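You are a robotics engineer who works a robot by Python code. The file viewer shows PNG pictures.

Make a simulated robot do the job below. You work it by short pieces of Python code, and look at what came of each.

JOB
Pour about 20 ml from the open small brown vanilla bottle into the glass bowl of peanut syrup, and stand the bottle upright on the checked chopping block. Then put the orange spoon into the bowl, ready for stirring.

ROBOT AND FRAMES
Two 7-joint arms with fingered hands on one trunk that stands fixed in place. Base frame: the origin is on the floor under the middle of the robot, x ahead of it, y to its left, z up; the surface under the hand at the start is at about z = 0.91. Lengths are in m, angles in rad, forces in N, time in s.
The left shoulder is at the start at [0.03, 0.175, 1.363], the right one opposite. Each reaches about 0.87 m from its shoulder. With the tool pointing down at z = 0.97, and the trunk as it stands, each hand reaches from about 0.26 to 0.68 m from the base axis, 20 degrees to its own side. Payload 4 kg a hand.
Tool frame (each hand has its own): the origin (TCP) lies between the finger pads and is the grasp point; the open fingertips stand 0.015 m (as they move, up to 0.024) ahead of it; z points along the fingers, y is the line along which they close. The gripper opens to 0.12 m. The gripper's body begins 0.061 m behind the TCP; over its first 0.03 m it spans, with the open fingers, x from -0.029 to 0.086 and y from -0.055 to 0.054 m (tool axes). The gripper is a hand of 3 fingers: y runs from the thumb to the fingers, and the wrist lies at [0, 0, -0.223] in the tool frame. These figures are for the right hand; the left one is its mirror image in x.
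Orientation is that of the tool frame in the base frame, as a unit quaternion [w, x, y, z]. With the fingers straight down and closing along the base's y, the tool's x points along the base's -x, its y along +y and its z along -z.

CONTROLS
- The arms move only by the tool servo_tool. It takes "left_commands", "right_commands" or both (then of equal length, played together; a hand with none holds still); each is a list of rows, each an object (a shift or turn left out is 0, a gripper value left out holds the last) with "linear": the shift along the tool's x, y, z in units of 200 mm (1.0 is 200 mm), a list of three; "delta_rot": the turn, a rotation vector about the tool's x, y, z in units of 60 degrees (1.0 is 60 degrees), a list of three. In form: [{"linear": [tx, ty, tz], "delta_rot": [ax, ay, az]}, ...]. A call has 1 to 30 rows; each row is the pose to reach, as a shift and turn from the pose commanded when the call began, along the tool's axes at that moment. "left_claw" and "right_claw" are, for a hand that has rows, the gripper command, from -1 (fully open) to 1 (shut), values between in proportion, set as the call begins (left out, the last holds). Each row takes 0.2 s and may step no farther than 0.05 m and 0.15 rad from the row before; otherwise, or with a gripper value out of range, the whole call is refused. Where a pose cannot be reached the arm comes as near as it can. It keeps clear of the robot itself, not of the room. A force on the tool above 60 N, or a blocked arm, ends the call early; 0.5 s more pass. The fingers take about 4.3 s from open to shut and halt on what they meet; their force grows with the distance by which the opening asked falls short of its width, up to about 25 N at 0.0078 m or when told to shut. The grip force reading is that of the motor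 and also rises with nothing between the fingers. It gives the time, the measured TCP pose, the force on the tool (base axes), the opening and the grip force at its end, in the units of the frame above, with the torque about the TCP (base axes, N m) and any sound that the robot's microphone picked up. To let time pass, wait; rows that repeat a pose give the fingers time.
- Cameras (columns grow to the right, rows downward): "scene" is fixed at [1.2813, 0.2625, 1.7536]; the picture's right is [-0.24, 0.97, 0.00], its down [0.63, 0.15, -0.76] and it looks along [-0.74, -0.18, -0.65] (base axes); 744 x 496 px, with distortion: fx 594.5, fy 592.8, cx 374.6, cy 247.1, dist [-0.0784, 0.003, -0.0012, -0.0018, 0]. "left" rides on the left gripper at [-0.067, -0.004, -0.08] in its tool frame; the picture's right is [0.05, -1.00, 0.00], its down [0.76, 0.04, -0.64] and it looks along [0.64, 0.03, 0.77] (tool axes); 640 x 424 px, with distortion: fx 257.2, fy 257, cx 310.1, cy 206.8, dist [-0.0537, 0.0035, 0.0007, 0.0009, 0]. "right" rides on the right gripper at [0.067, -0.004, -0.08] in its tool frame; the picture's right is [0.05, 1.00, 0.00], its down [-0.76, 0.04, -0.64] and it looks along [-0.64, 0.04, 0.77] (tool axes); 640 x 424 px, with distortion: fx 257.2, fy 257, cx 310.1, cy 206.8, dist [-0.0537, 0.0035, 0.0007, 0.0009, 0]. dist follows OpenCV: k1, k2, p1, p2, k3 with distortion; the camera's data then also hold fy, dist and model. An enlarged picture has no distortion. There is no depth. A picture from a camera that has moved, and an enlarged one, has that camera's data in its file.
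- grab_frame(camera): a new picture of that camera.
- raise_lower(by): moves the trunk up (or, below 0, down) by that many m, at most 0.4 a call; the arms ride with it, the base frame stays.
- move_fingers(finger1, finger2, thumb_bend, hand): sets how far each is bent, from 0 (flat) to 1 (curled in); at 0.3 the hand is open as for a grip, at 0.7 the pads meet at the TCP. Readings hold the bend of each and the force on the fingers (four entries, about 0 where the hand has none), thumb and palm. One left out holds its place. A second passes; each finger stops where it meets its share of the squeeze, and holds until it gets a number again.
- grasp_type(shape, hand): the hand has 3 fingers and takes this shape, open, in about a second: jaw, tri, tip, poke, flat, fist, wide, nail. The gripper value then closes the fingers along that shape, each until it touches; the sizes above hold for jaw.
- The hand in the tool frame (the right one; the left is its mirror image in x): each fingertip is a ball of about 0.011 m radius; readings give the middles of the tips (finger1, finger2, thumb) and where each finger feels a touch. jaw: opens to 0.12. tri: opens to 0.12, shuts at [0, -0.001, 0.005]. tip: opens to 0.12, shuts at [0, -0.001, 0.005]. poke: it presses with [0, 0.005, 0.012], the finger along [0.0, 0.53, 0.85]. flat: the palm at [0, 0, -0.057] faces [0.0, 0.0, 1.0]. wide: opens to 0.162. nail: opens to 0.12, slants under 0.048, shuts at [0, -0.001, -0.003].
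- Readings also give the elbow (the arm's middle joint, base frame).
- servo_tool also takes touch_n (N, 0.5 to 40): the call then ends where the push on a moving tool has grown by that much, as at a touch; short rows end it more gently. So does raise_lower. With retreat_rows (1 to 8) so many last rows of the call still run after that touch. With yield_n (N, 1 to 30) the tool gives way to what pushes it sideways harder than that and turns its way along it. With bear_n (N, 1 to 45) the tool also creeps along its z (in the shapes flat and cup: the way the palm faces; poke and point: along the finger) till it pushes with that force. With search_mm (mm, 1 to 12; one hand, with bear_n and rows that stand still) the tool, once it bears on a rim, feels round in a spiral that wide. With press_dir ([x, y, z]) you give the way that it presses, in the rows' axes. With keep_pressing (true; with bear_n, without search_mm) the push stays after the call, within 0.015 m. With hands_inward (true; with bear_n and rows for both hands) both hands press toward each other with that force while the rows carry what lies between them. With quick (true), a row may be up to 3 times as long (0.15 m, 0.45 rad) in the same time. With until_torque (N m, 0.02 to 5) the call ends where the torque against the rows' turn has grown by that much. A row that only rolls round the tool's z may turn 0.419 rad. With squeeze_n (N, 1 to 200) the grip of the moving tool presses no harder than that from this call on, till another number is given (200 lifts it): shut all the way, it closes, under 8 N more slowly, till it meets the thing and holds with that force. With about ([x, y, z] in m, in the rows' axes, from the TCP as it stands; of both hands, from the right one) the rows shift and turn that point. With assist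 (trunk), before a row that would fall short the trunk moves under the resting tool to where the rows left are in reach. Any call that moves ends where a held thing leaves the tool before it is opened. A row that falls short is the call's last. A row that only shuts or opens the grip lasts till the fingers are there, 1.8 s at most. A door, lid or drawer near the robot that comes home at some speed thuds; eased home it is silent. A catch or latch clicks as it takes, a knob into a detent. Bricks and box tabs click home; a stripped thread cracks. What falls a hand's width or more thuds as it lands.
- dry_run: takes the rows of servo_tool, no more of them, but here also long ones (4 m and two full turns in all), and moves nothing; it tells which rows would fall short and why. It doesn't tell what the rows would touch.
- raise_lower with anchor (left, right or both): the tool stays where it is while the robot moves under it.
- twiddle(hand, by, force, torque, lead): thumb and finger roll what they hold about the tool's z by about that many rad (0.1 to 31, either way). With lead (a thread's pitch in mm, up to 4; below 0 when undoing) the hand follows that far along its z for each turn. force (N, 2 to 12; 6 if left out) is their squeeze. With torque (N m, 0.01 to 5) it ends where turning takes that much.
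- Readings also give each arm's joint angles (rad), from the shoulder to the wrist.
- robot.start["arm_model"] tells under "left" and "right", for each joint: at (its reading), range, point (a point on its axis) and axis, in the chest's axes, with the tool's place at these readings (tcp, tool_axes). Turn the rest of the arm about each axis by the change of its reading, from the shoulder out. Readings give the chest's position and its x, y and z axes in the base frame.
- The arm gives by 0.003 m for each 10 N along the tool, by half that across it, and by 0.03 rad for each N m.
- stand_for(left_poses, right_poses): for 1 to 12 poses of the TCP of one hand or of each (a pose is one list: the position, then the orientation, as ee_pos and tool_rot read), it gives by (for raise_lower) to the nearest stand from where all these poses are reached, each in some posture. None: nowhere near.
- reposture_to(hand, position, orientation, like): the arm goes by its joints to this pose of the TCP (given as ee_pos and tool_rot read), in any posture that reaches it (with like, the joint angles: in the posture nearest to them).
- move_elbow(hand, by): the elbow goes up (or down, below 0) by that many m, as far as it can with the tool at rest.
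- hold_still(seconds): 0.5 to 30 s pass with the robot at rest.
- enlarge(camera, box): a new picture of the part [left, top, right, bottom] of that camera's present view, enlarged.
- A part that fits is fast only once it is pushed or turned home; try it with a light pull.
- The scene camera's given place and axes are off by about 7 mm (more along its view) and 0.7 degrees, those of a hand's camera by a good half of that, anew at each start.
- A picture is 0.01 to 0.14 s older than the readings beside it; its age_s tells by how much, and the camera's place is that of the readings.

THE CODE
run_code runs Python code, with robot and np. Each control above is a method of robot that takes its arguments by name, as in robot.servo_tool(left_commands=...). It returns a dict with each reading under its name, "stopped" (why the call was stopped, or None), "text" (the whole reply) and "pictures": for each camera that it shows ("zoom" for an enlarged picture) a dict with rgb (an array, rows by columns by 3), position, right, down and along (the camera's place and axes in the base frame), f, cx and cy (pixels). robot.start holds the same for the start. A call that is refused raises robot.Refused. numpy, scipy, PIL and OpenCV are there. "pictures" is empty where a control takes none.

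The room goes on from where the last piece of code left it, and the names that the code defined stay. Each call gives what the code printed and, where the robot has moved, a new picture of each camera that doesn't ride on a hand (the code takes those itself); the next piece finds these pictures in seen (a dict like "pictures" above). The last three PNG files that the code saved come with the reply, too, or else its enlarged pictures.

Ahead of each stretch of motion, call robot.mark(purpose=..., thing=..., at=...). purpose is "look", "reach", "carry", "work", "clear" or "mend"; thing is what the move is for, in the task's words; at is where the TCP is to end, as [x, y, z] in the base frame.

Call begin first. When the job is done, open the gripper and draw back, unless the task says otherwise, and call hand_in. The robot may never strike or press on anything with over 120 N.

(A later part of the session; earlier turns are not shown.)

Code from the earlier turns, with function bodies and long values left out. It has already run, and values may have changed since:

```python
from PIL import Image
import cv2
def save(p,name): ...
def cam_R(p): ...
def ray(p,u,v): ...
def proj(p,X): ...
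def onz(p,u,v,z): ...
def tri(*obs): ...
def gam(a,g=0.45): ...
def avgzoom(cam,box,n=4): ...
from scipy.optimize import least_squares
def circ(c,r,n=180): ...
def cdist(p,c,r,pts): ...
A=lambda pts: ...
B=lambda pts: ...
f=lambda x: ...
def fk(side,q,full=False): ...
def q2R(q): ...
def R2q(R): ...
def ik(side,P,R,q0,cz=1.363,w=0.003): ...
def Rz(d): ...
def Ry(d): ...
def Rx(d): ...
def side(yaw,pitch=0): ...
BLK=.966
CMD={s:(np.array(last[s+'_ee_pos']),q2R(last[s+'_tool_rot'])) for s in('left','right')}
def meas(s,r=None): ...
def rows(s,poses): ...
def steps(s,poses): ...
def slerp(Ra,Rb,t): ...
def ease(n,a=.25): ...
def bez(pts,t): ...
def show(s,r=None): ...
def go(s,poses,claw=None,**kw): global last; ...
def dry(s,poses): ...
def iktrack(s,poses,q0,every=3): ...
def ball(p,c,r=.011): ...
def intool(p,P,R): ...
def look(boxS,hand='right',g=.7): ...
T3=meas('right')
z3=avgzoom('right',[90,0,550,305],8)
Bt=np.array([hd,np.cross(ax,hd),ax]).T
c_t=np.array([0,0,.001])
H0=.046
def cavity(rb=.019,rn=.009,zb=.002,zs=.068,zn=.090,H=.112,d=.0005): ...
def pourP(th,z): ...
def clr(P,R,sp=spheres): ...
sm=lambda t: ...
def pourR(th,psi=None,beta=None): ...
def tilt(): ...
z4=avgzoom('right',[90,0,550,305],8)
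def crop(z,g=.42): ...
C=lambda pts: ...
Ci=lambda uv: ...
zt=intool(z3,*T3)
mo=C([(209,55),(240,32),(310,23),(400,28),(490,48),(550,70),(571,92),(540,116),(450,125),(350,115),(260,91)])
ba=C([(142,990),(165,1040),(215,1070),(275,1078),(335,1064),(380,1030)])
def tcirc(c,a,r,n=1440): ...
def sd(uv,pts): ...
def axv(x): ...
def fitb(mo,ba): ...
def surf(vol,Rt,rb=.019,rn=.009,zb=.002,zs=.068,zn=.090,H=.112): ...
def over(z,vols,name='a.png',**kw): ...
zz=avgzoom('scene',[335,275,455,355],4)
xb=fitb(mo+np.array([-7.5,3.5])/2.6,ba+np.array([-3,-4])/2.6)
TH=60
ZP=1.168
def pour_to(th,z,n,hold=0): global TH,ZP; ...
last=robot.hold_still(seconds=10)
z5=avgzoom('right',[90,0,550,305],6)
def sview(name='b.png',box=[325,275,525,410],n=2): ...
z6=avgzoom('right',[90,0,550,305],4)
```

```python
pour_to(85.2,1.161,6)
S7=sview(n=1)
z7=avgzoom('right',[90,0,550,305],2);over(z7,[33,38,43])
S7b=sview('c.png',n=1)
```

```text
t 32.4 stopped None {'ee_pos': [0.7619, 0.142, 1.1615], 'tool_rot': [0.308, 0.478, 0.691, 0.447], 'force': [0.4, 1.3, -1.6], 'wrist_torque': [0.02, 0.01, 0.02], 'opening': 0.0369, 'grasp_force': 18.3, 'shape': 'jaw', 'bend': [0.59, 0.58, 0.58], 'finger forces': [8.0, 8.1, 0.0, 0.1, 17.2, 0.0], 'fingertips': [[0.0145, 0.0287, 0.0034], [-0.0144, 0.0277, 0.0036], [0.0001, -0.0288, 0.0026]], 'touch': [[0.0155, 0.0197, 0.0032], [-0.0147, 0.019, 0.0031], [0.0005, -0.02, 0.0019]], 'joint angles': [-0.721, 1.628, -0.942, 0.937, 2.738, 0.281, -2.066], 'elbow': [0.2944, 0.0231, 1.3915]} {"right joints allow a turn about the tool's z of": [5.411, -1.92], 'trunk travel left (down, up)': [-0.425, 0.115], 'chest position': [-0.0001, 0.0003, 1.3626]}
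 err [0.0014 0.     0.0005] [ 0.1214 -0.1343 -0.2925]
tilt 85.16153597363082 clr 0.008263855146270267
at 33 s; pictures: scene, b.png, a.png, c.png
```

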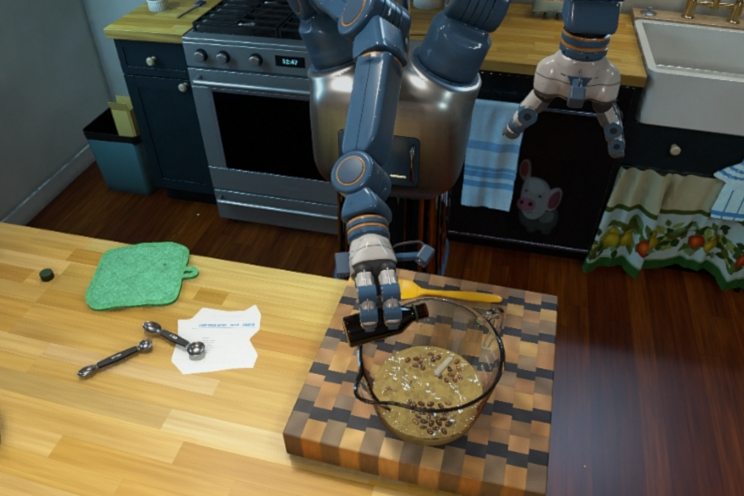

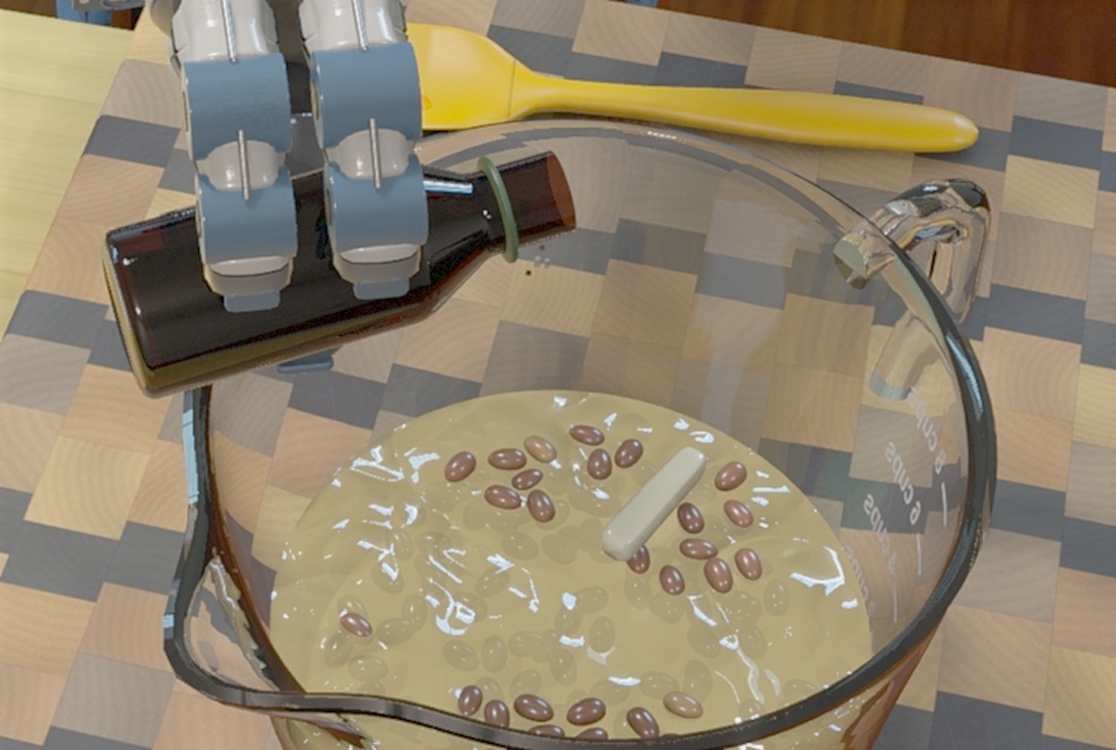

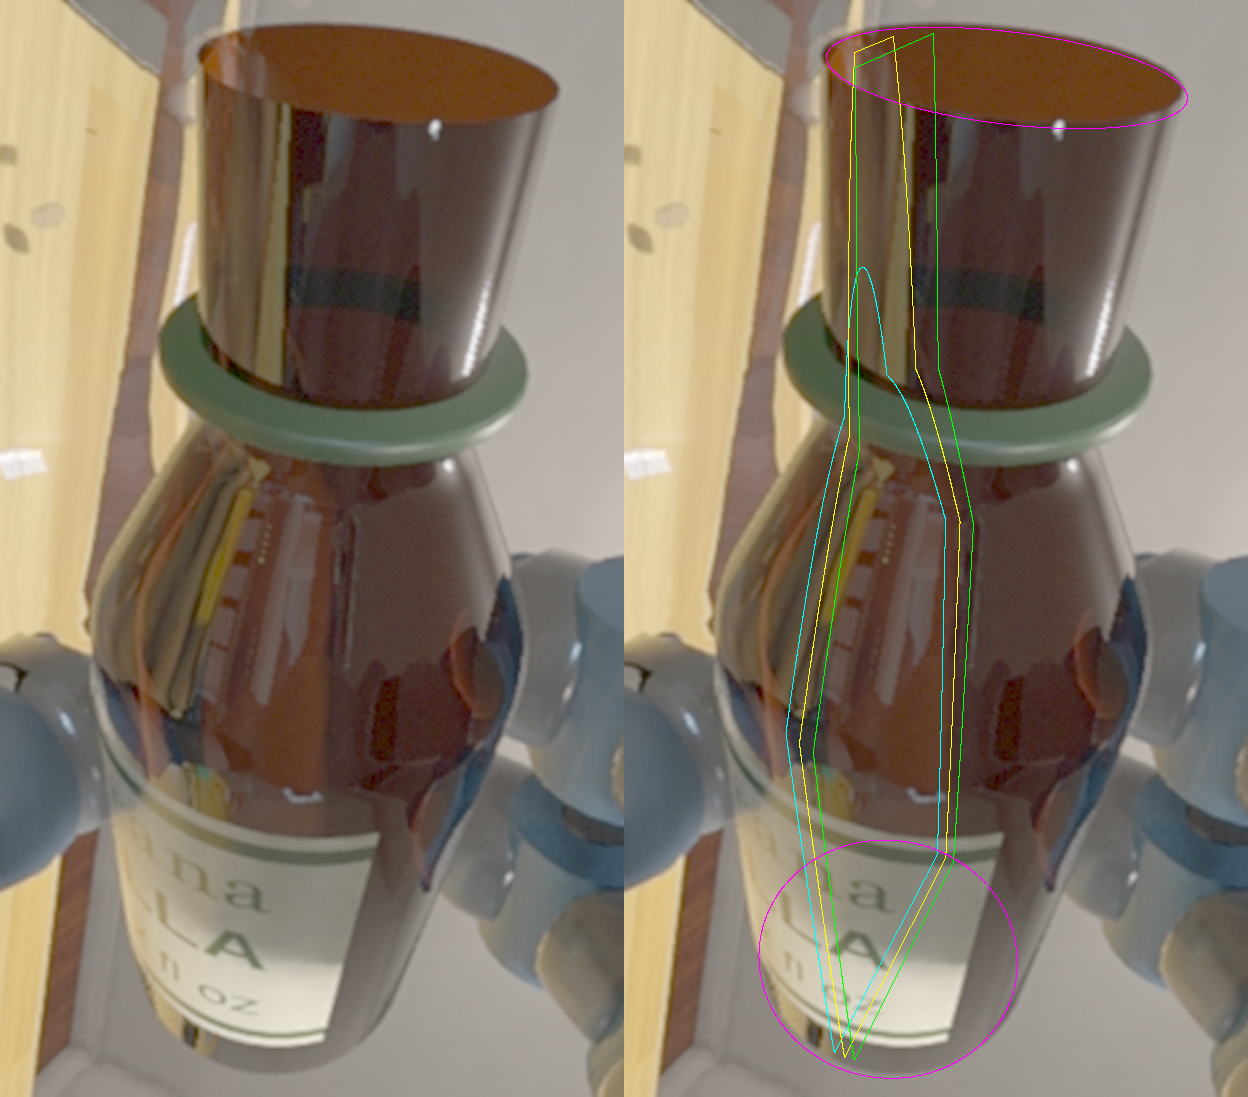

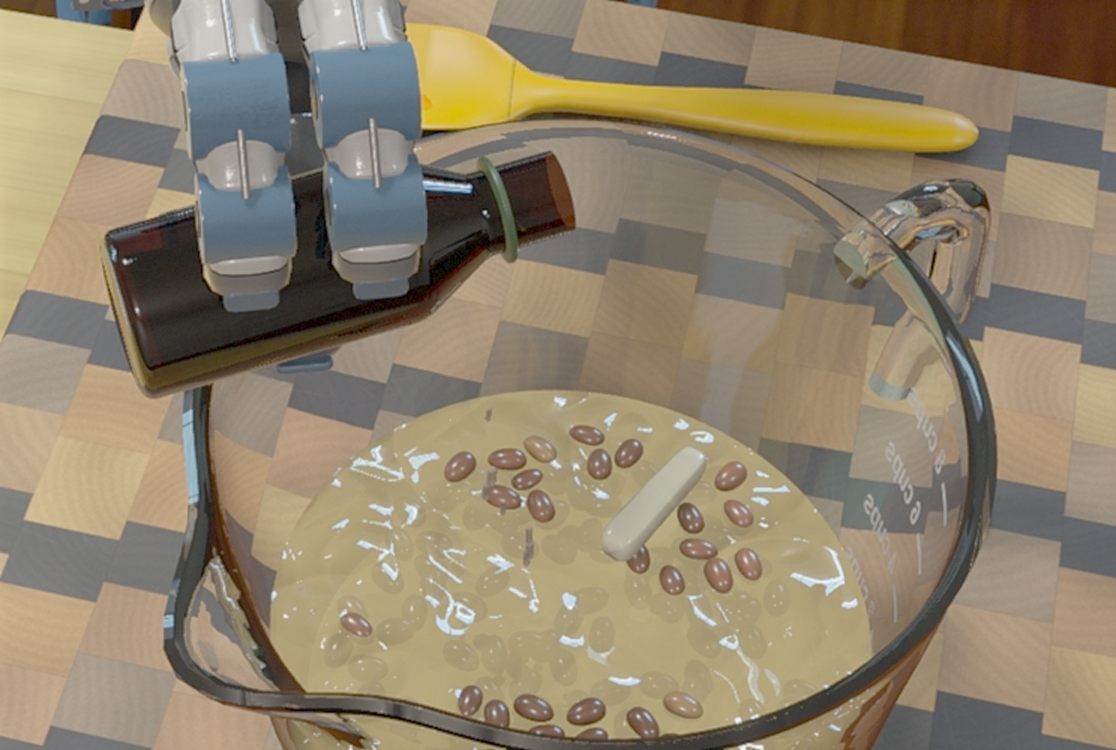

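```python
xb=fitb(mo+np.array([-11.5,-1])/2.6,ba+np.array([-2,-3])/2.6)
def Rof(z):return cam_R(z)@cam_R(zt).T
z8=avgzoom('right',[90,0,550,305],6)
def strip(z,vols,g=.4):
    a=np.asarray(z['rgb'],float)[170:330,270:370]
    im=cv2.resize((np.clip((a-3)/45,0,1)**.7*255).astype(np.uint8),None,fx=4,fy=4,interpolation=cv2.INTER_CUBIC).copy()
    im2=im.copy()
    for v in vols:
        uv=((proj(zt,surf(v,Rof(z)))-[270,170]+.5)*4-.5).round().astype(np.int32)
        cv2.polylines(im2,[uv],True,(0,255,255) if v%10 else (255,255,0),1)
    return np.vstack([im,im2])
Image.fromarray(np.hstack([strip(z,[30,35,40,45,50]) for z in(z5,z6,z7,z8)])).save('a.png')
S8=sview(n=1)
```

```text
[ 0.0666  0.0024 -0.0145  0.016  -0.182 ] [ 0.9837  0.0157 -0.179 ] [ 0.1 -0.  -0.5 -0.4  0.6  0.2  0.2  0.  -0.4 -0.1  0.4  0.3 -1.5  0.2  1.3  0.3 -1.7]
at 36 s; pictures: a.png, b.png
```

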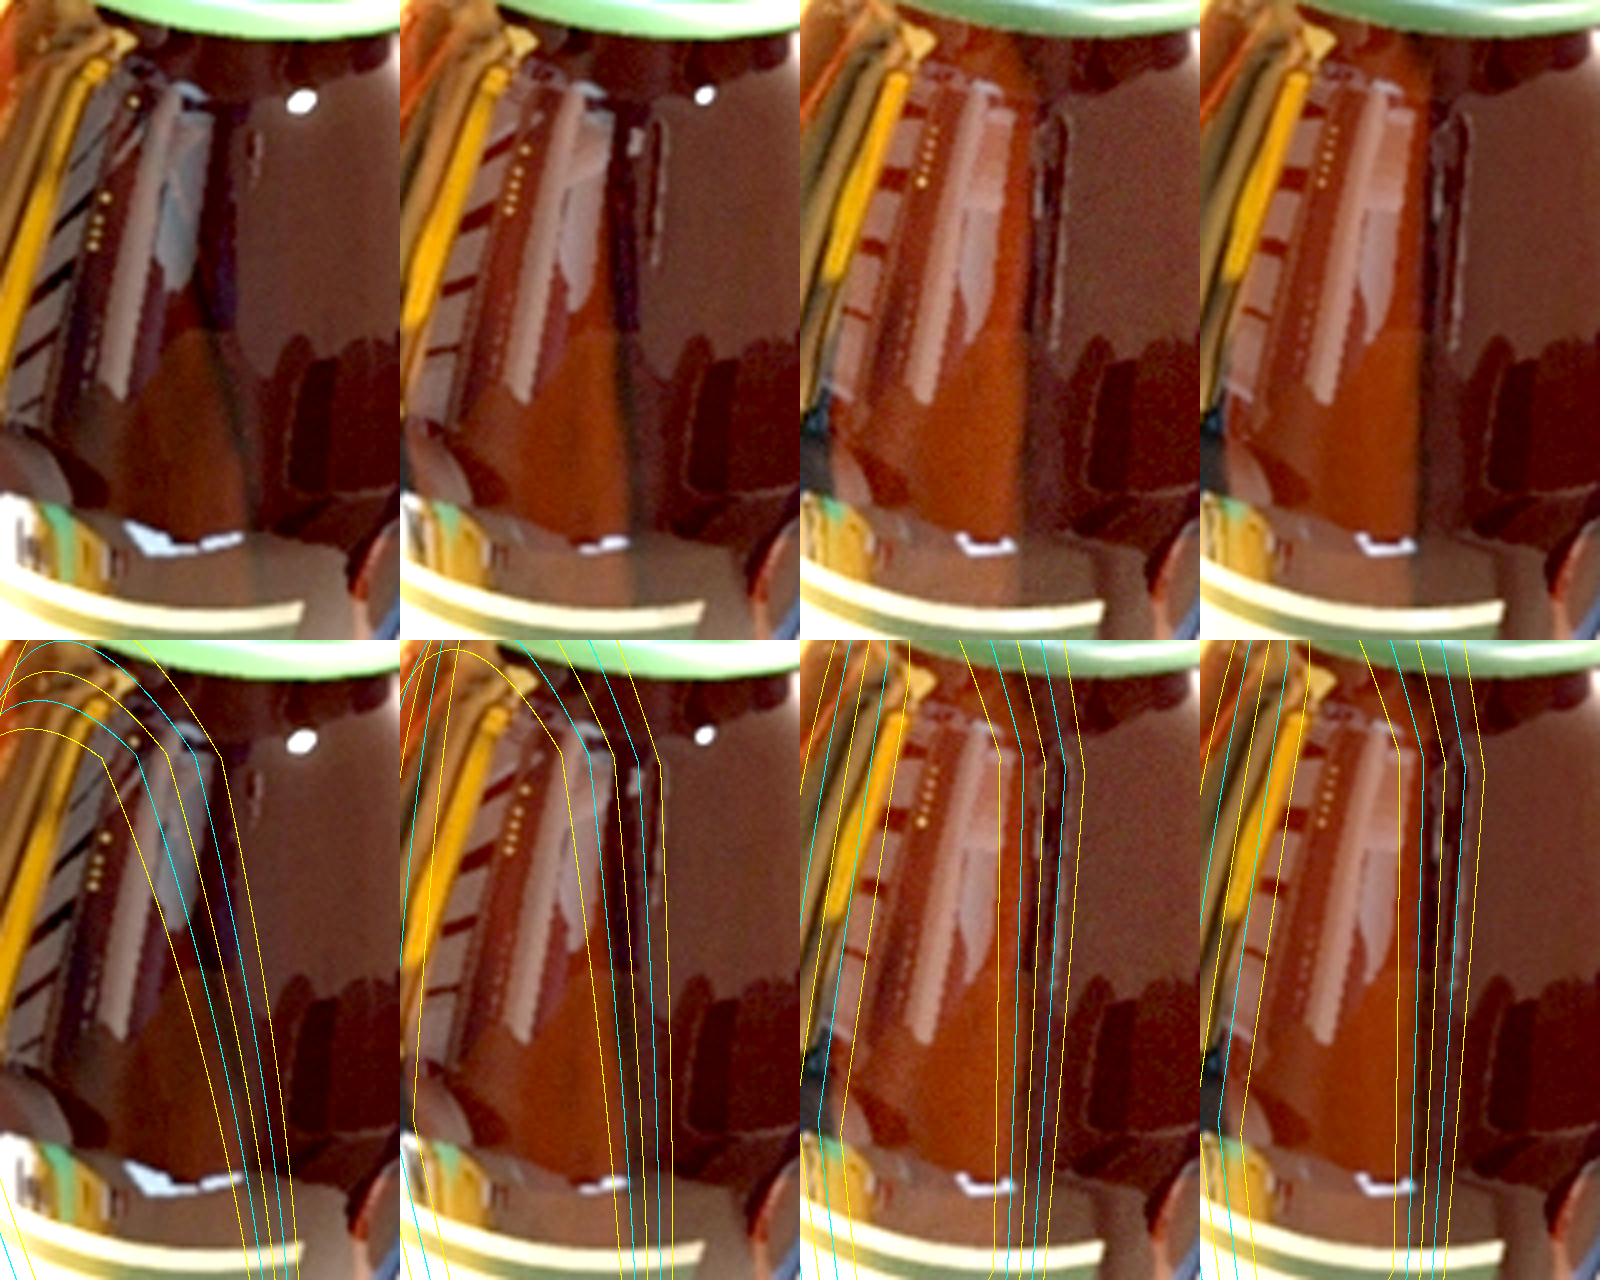

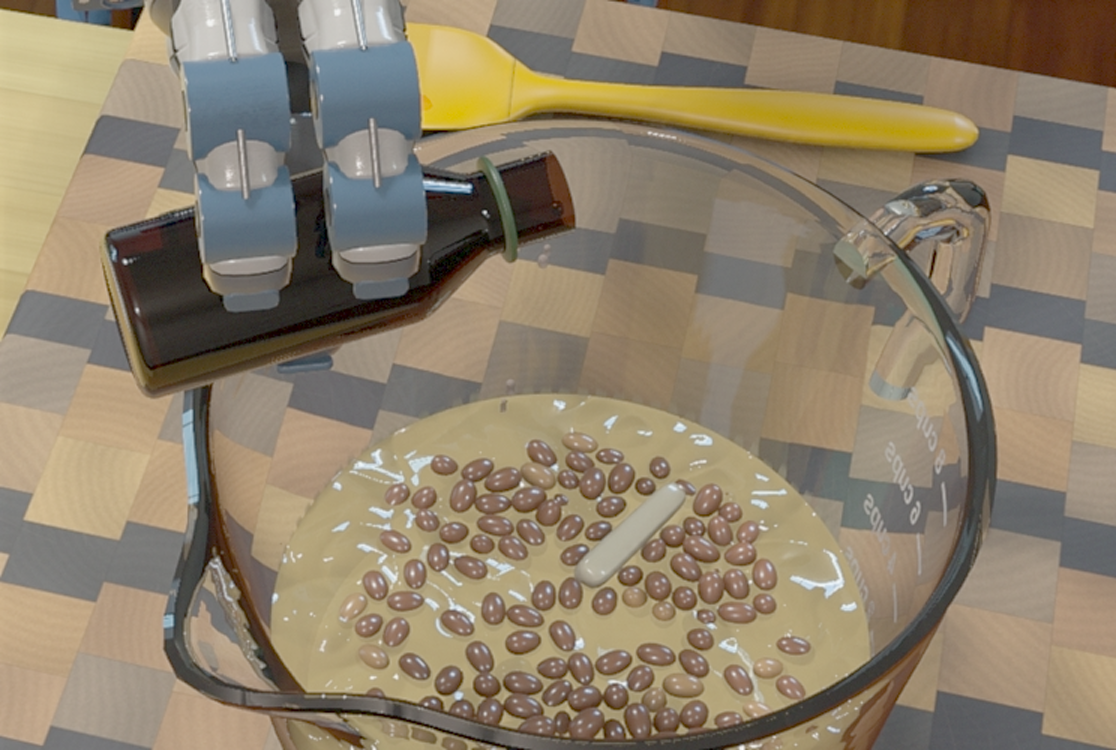

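```python
pour_to(89.2,1.163,4)
S9=sview(n=1)
z9=avgzoom('right',[90,0,550,305],2)
last=robot.hold_still(seconds=1.5);print(last['time_s'],last['right_mean force'])
z10=avgzoom('right',[90,0,550,305],2)
S10=sview('c.png',n=1)
Image.fromarray(np.hstack([strip(z,[20,25,30,35]) for z in(z9,z10)])).save('a.png')
```

```text
t 37.4 stopped None {'ee_pos': [0.7617, 0.1423, 1.1645], 'tool_rot': [0.334, 0.46, 0.702, 0.43], 'force': [-0.4, 0.4, -1.4], 'wrist_torque': [0.03, -0.04, 0.01], 'opening': 0.0369, 'grasp_force': 17.7, 'shape': 'jaw', 'bend': [0.59, 0.58, 0.58], 'finger forces': [7.9, 8.0, 0.0, 0.0, 17.2, 0.1], 'fingertips': [[0.0145, 0.0287, 0.0034], [-0.0144, 0.0277, 0.0036], [0.0001, -0.0288, 0.0026]], 'touch': [[0.0151, 0.0203, 0.0022], [-0.0146, 0.0199, 0.0028], [0.0001, -0.0202, 0.002]], 'joint angles': [-0.759, 1.672, -1.045, 0.939, 2.74, 0.272, -2.016], 'elbow': [0.2889, 0.0341, 1.3819]} {"right joints allow a turn about the tool's z of": [5.236, -1.92], 'trunk travel left (down, up)': [-0.425, 0.115], 'chest position': [-0.0001, 0.0003, 1.3622]}
 err [ 0.0015 -0.0001  0.0015] [-0.3736  0.1893 -0.2023]
tilt 89.42956273876807 clr 0.010308544645034435
39.4 [0.05, -0.1, -1.22]
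at 40 s; pictures: scene, b.png, c.png, a.png
```

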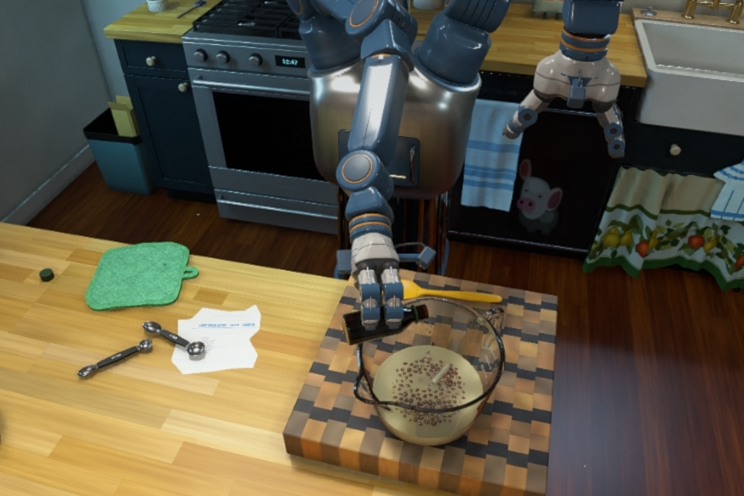

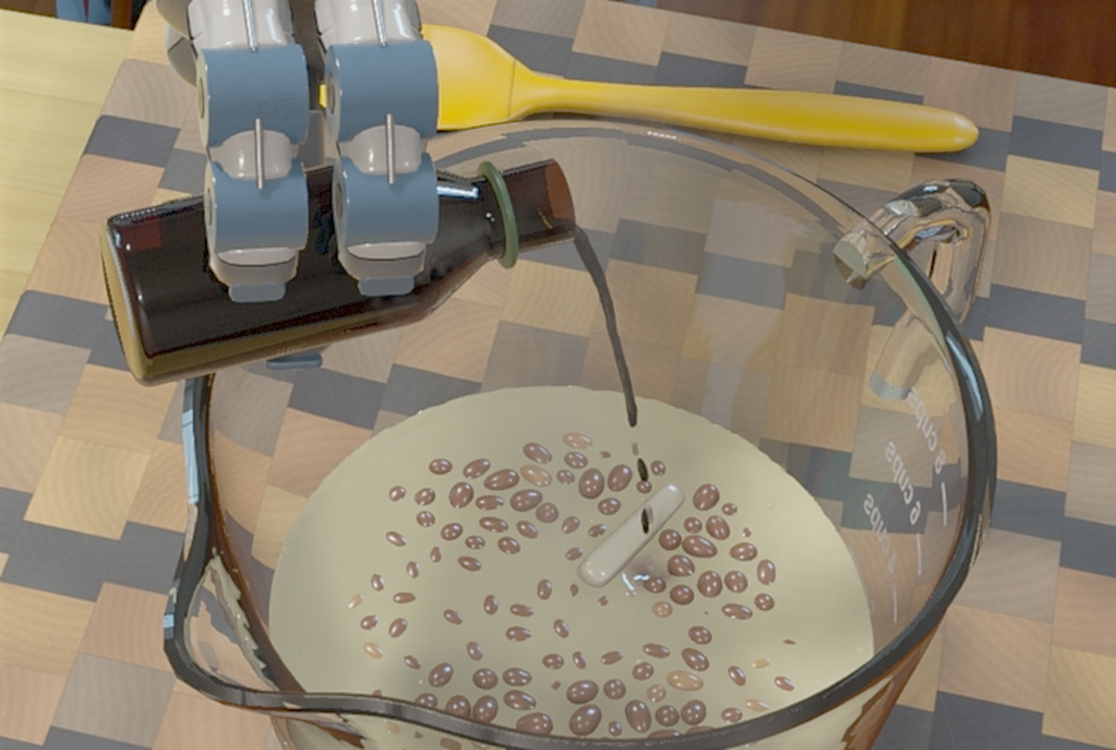

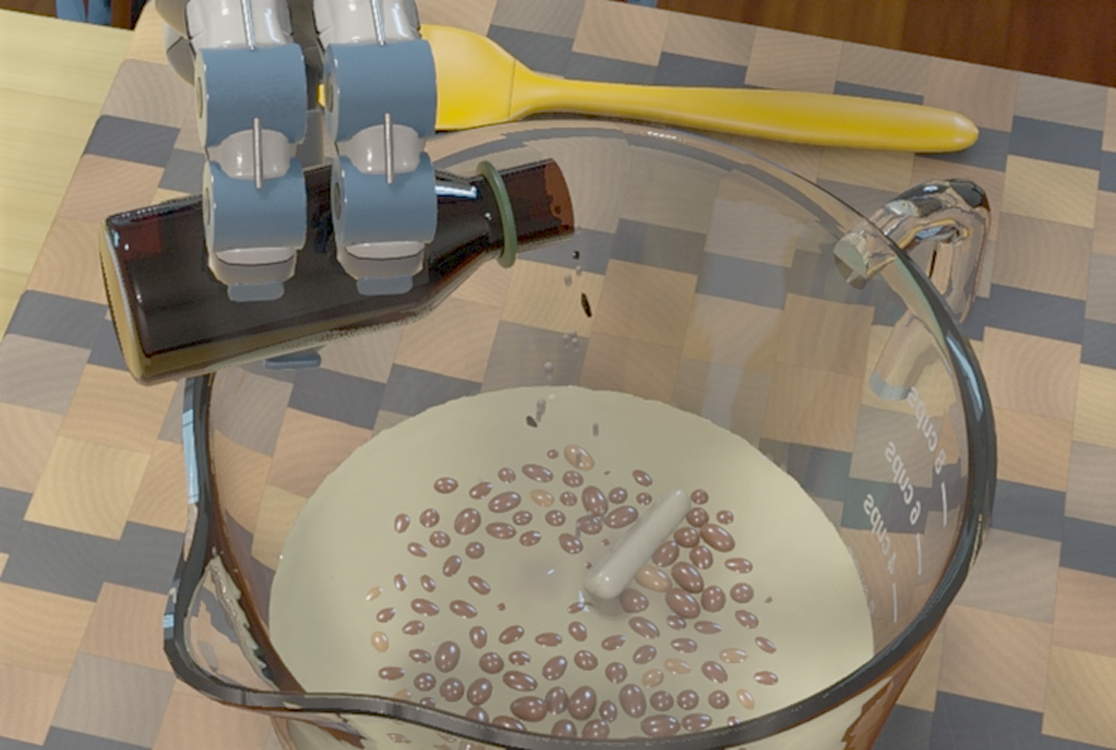

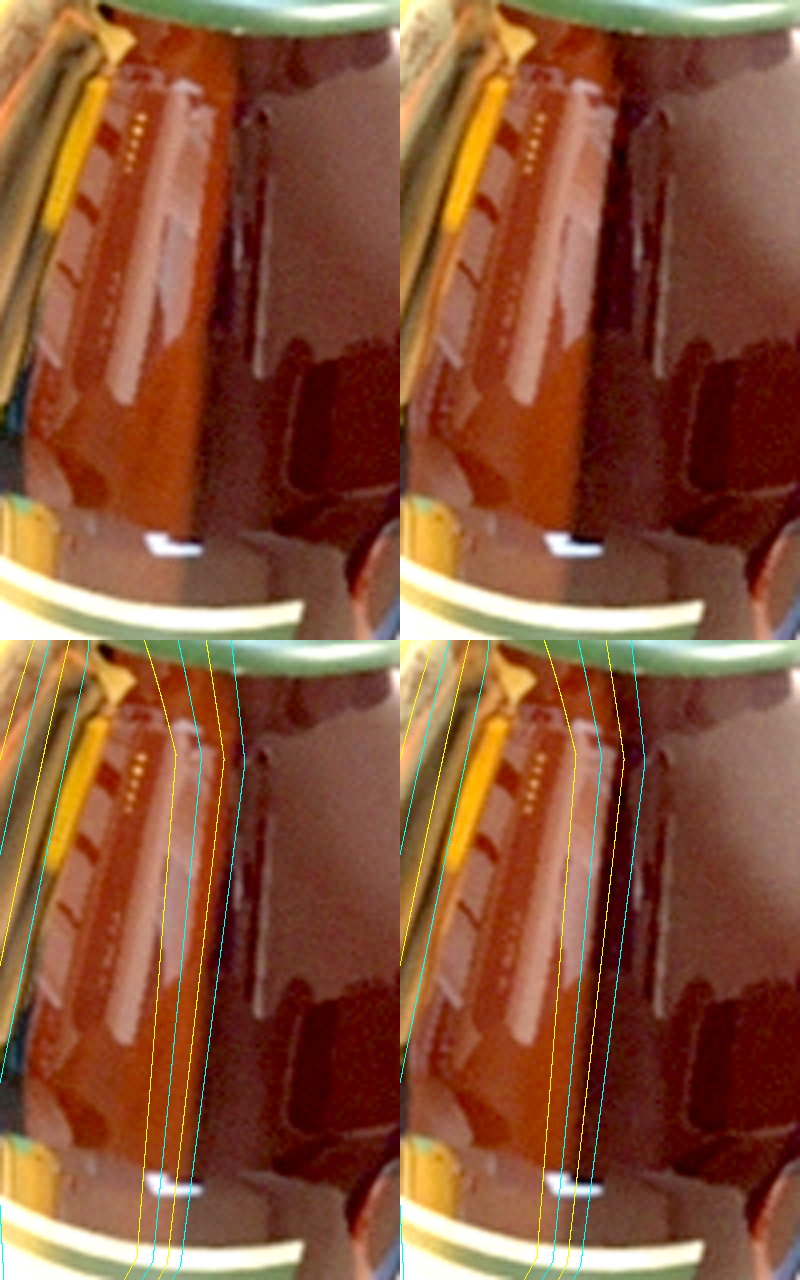

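```python
z11=avgzoom('right',[90,0,550,305],4)
def prof_v(z,rows_=(272,298),rb=.0196):
    vs=np.arange(10,56,3.);R=Rof(z);xs=[]
    rr=np.arange(*rows_)
    for v in vs:
        uv=proj(zt,surf(v,R,rb=rb,rn=.0095));n=len(uv)//2
        side_=uv[:n] if uv[:n,0].mean()>uv[n:,0].mean() else uv[n:]
        o=side_[:,1].argsort();xs.append(np.interp(rr,side_[o,1],side_[o,0]))
    xs=np.array(xs);vv=np.arange(12,54,.5);a=np.asarray(z['rgb'],float);out=[]
    for j,r in enumerate(rr):
        x=np.interp(vv,vs,xs[:,j]);out.append([np.interp(x,np.arange(640),a[r,:,c]) for c in range(3)])
    return vv,np.mean(out,0)
def plotp(zs):
    im=np.full((600,1100,3),255,np.uint8);cols=[(255,0,0),(0,160,0),(0,0,255),(200,140,0),(160,0,160),(0,170,170),(0,0,0),(120,120,120),(255,100,150)]
    for v in range(15,55,5):cv2.line(im,((v-10)*25,0),((v-10)*25,600),(210,210,210));cv2.putText(im,str(v),((v-10)*25,590),0,.6,(0,0,0))
    for i,(z,c) in enumerate(zip(zs,cols)):
        vv,p=prof_v(z);y=p[0]-p[2]
        cv2.polylines(im,[np.c_[(vv-10)*25,560-y*20].astype(np.int32)],False,c,2);cv2.putText(im,str(i),(1050,30+25*i),0,.7,c,2)
        g=np.gradient(np.convolve(y,np.ones(3)/3,'same'));print(i,vv[3+g[3:-3].argmin()])
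    Image.fromarray(im).save('a.png')
plotp([z5,z6,z7,z8,z9,z10,z11]);print(tilt())
```

```text
0 37.5
1 36.5
2 38.5
3 37.5
4 34.0
5 29.5
6 25.5
89.2765547288354
at 43 s; pictures: a.png
```

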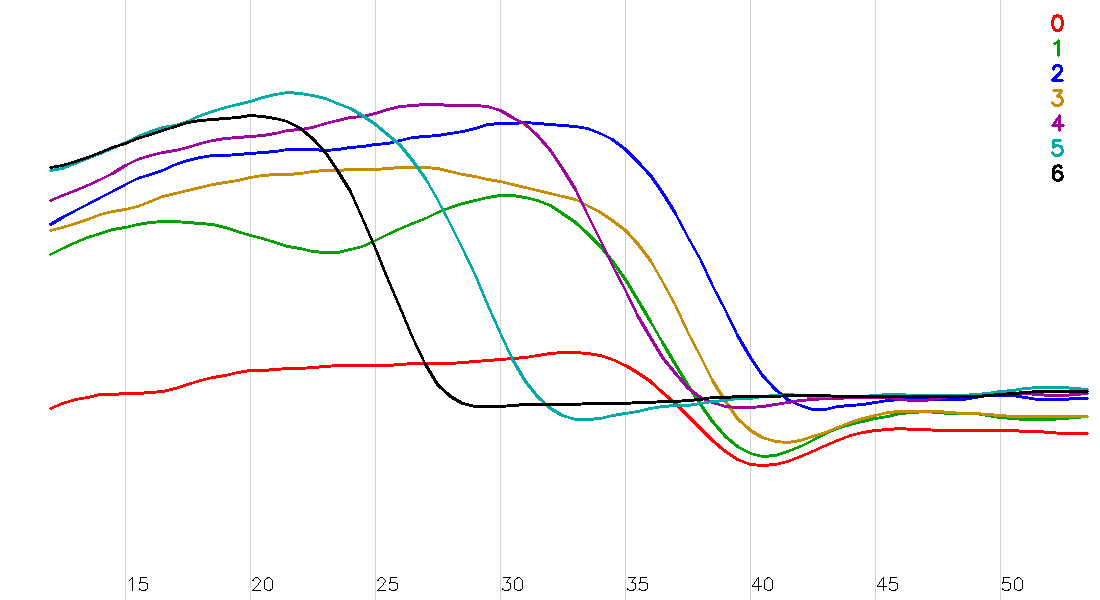

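```python
def edge_table(R,rows_=(272,298)):
    vs=np.array([6,10,14,18,22,26,32.]);rr=np.arange(*rows_);xs=[]
    for v in vs:
        uv=proj(zt,surf(v,R,rb=.0196,rn=.0095));n=len(uv)//2
        sd_=uv[:n] if uv[:n,0].mean()>uv[n:,0].mean() else uv[n:]
        o=sd_[:,1].argsort();xs.append(np.interp(rr,sd_[o,1],sd_[o,0]))
    return vs,rr,np.array(xs)
def level(z,tab):
    vs,rr,xs=tab;vv=np.arange(8,31,.25);a=np.asarray(z['rgb'],float);a=a[...,0]-a[...,2]
    y=np.mean([np.interp(np.interp(vv,vs,xs[:,j]),np.arange(640),a[r]) for j,r in enumerate(rr)],0)
    g=np.gradient(np.convolve(y,np.ones(9)/9,'same'));return vv[6+g[6:-6].argmin()]
pour_to(91.4,1.164,3)
tab=edge_table(meas('right')[1]);zs_=[]
for k in range(12):
    z=avgzoom('right',[90,0,550,305],1);zs_.append(z);v=level(z,tab);print(last['time_s'],v)
    if v<=19.0:break
    last=robot.hold_still(seconds=.5)
pour_to(60,1.168,7)
z12=avgzoom('right',[90,0,550,305],6);over(z12,[18,23,28],rb=.0196)
S12=sview(box=[290,250,570,470],n=1)
Image.fromarray(np.hstack([strip(z,[15,20,25]) for z in(zs_[0],zs_[-1])])).save('c.png')
```

```text
t 47.4 stopped None {'ee_pos': [0.761, 0.1418, 1.1657], 'tool_rot': [0.346, 0.452, 0.703, 0.426], 'force': [0.3, 0.1, -1.1], 'wrist_torque': [0.0, -0.01, 0.01], 'opening': 0.0369, 'grasp_force': 18.6, 'shape': 'jaw', 'bend': [0.59, 0.58, 0.58], 'finger forces': [8.0, 8.2, 0.1, 0.1, 17.2, 0.0], 'fingertips': [[0.0145, 0.0287, 0.0034], [-0.0144, 0.0277, 0.0036], [0.0001, -0.0288, 0.0026]], 'touch': [[0.0148, 0.0199, 0.0025], [-0.0159, 0.0216, 0.0033], [0.0002, -0.0202, 0.0026]], 'joint angles': [-0.778, 1.689, -1.084, 0.948, 2.772, 0.271, -2.028], 'elbow': [0.2854, 0.0385, 1.3793]} {"right joints allow a turn about the tool's z of": [5.236, -1.92], 'trunk travel left (down, up)': [-0.425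, 0.115], 'chest position': [-0.0, 0.0001, 1.3623]}
 err [ 0.001  -0.001   0.0017] [ 0.2267  0.1727 -0.2569]
tilt 91.11740154609701 clr 0.010719933549253314
47.4 24.75
48.0 23.5
48.6 22.75
49.2 21.0
49.7 21.25
50.3 21.0
50.9 20.75
51.5 20.5
52.0 20.25
52.6 20.25
53.2 20.25
53.8 20.25
t 56.1 stopped None {'ee_pos': [0.7583, 0.1438, 1.1687], 'tool_rot': [0.132, 0.571, 0.626, 0.514], 'force': [-0.3, 0.5, -0.4], 'wrist_torque': [0.0, 0.02, -0.04], 'opening': 0.0369, 'grasp_force': 18.3, 'shape': 'jaw', 'bend': [0.59, 0.58, 0.58], 'finger forces': [8.1, 8.0, 0.1, 0.1, 17.0, 0.0], 'fingertips': [[0.0145, 0.0287, 0.0034], [-0.0144, 0.0277, 0.0036], [0.0001, -0.0288, 0.0026]], 'touch': [[0.0151, 0.0191, 0.0028], [-0.0146, 0.0202, 0.0024], [0.0002, -0.0194, 0.0021]], 'joint angles': [-0.529, 1.477, -0.585, 0.911, 2.26, 0.354, -1.639], 'elbow': [0.3311, -0.0318, 1.418]} {"right joints allow a turn about the tool's z of": [5.934, -2.269], 'trunk travel left (down, up)': [-0.425, 0.115], 'chest position': [-0.0002, 0.0003, 1.3623]}
 err [-0.0001 -0.0017  0.0007] [0.0113 0.1336 0.1591]
tilt 59.923331515037184 clr 0.023239620724369008
at 56 s; pictures: scene, a.png, b.png, c.png
```

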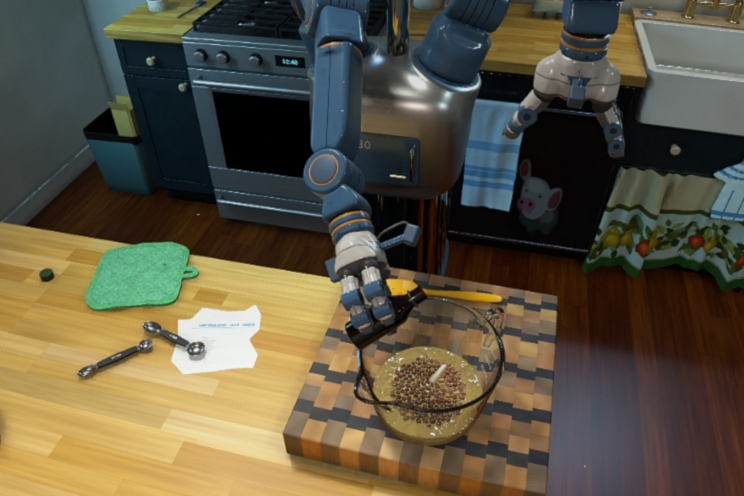

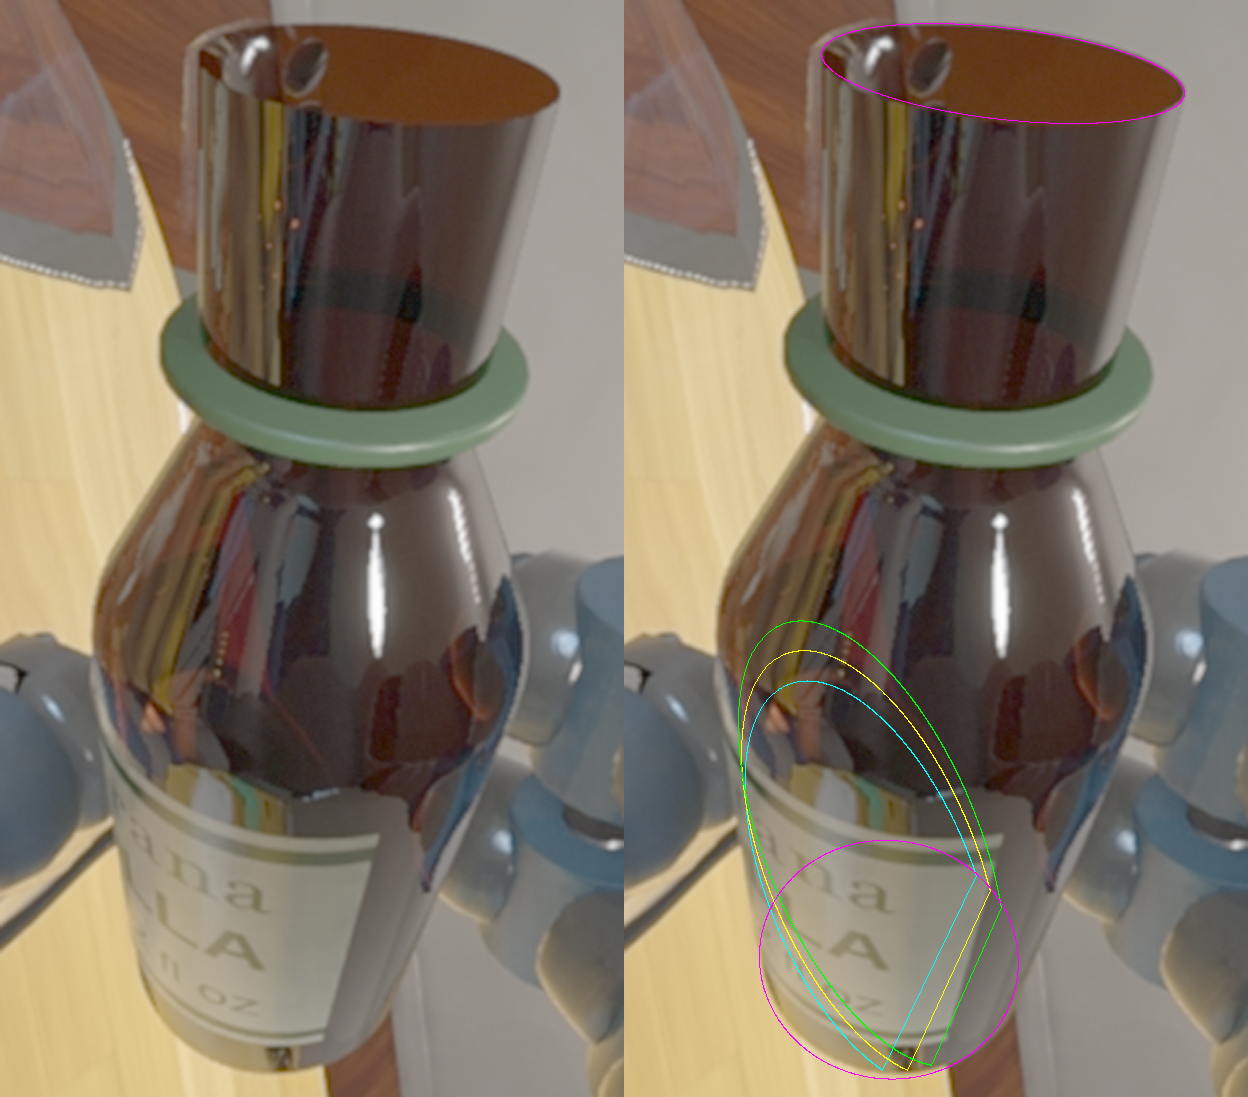

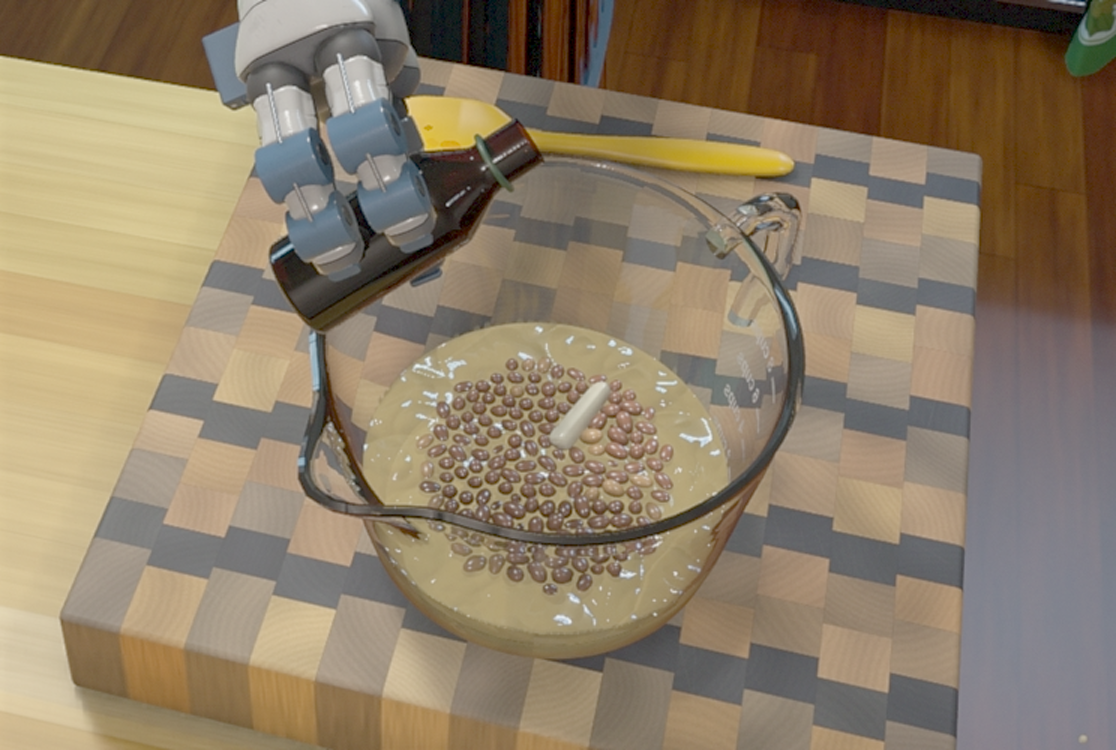

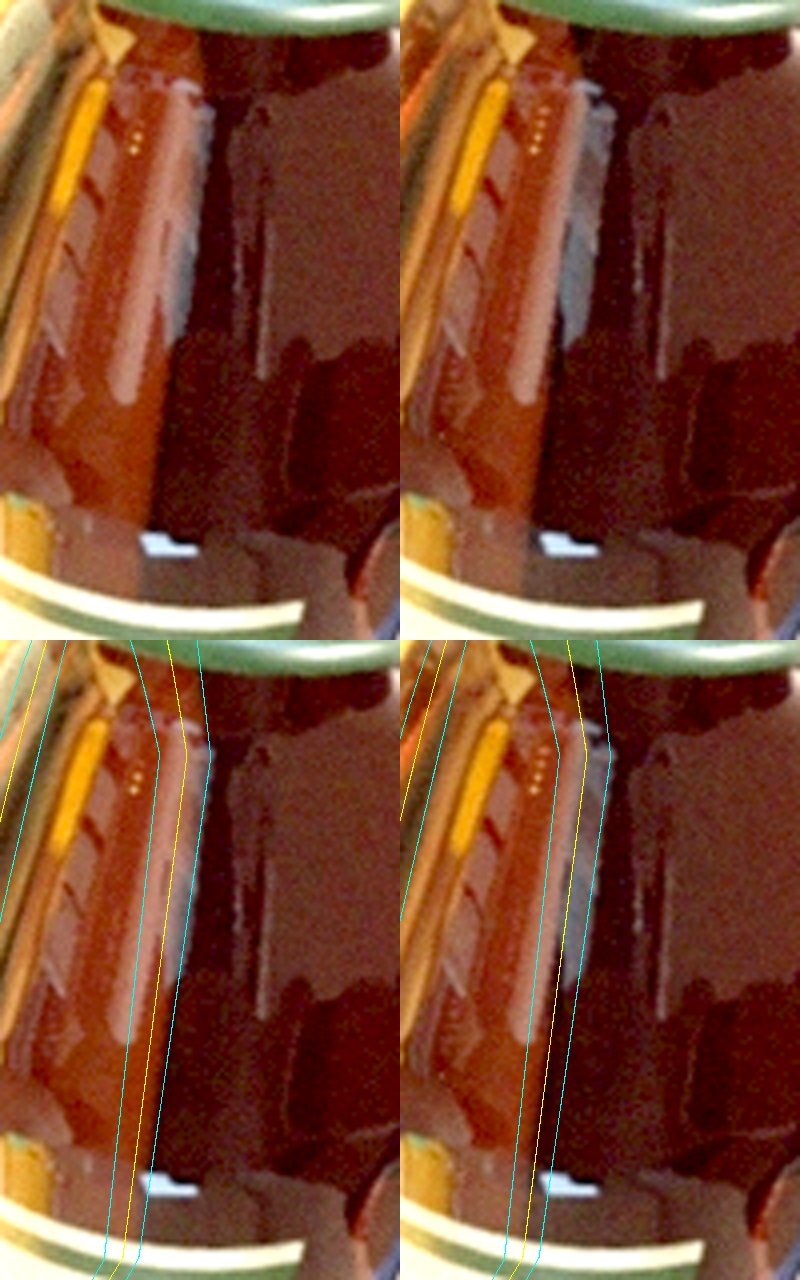

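```python
z13=avgzoom('right',[90,0,550,305],8)
def strip2(z,vols):
    a=np.asarray(z['rgb'],float)[185:320,245:355]
    im=cv2.resize((np.clip((a-3)/55,0,1)**.7*255).astype(np.uint8),None,fx=4,fy=4,interpolation=cv2.INTER_CUBIC).copy();im2=im.copy()
    for v in vols:
        uv=((proj(zt,surf(v,Rof(z),rb=.0196,rn=.0095))-[245,185]+.5)*4-.5).round().astype(np.int32)
        cv2.polylines(im2,[uv],True,(0,255,255) if v%10 else (255,255,0),1)
    return np.vstack([im,im2])
Image.fromarray(np.hstack([strip2(z3,[35,40,45,50]),strip2(z4,[35,40,45]),strip2(z13,[15,20,25])])).save('a.png')
PL=np.array([.592,.068]);YP=48
Rpl=Rz(YP)@Bt.T;Ppl=np.array([*PL,BLK+H0])-Rpl@c_t
CMD['right']=meas('right');Pa,Ra=CMD['right']
Pe=Ppl+[0,0,.014];path3=[]
for i,t in enumerate(ease(20,.3)):
    u=(i+1)/20
    path3.append((bez([Pa,Pa+[-.04,-.03,.035],Pe+[.0,-.005,.17],Pe+[0,0,.09],Pe],t),slerp(Ra,Rpl,sm(u/.68))))
print([round(clr(*p),3) for p in path3])
iktrack('right',path3,last['right_joint angles'],4)
_=dry('right',path3)
print('housing',Ppl+Rpl@[-.054,0,-.073],'thumb open',Ppl+Rpl@[0,-.07,-.02])
```

```text
[np.float64(0.024), np.float64(0.025), np.float64(0.026), np.float64(0.028), np.float64(0.03), np.float64(0.031), np.float64(0.033), np.float64(0.036), np.float64(0.041), np.float64(0.047), np.float64(0.054), np.float64(0.062), np.float64(0.069), np.float64(0.074), np.float64(0.076), np.float64(0.08), np.float64(0.083), np.float64(0.084), np.float64(0.085), np.float64(0.085)]
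0 [0.757 0.143 1.17 ] [-0.53  1.47 -0.58  0.92  2.26  0.37 -1.64] 0.0 wrist [0.59 0.03 1.27] elb [ 0.33 -0.03  1.42]
4 [0.726 0.124 1.184] [-0.5   1.33 -0.49  1.18  2.33  0.56 -1.58] 0.0 wrist [ 0.57 -0.01  1.27] elb [ 0.33 -0.06  1.46]
8 [0.65  0.089 1.176] [-0.39  1.18 -0.37  1.59  2.41  0.91 -1.52] 0.0 wrist [ 0.5  -0.07  1.24] elb [ 0.33 -0.1   1.49]
12 [0.601 0.07  1.119] [-0.25  1.27 -0.29  1.69  2.42  1.16 -1.48] 0.0 wrist [ 0.45 -0.09  1.16] elb [ 0.35 -0.13  1.45]
16 [0.591 0.067 1.045] [-0.19  1.47 -0.29  1.56  2.43  1.22 -1.51] 0.0 wrist [ 0.44 -0.1   1.08] elb [ 0.36 -0.13  1.38]
19 [0.591 0.067 1.026] [-0.17  1.52 -0.29  1.5   2.43  1.23 -1.51] 0.0 wrist [ 0.44 -0.1   1.07] elb [ 0.36 -0.13  1.36]
(np.float64(0.022261434009487248), 0.11548042557793414) every row is in reach
right fingertips at the last pose, as now bent (base frame): [[0.617, 0.055, 1.041], [0.614, 0.051, 1.011], [0.573, 0.091, 1.025]]
housing [0.5374 0.0064 0.9719] thumb open [0.5261 0.0994 1.0149]
at 56 s; pictures: scene, a.png
```

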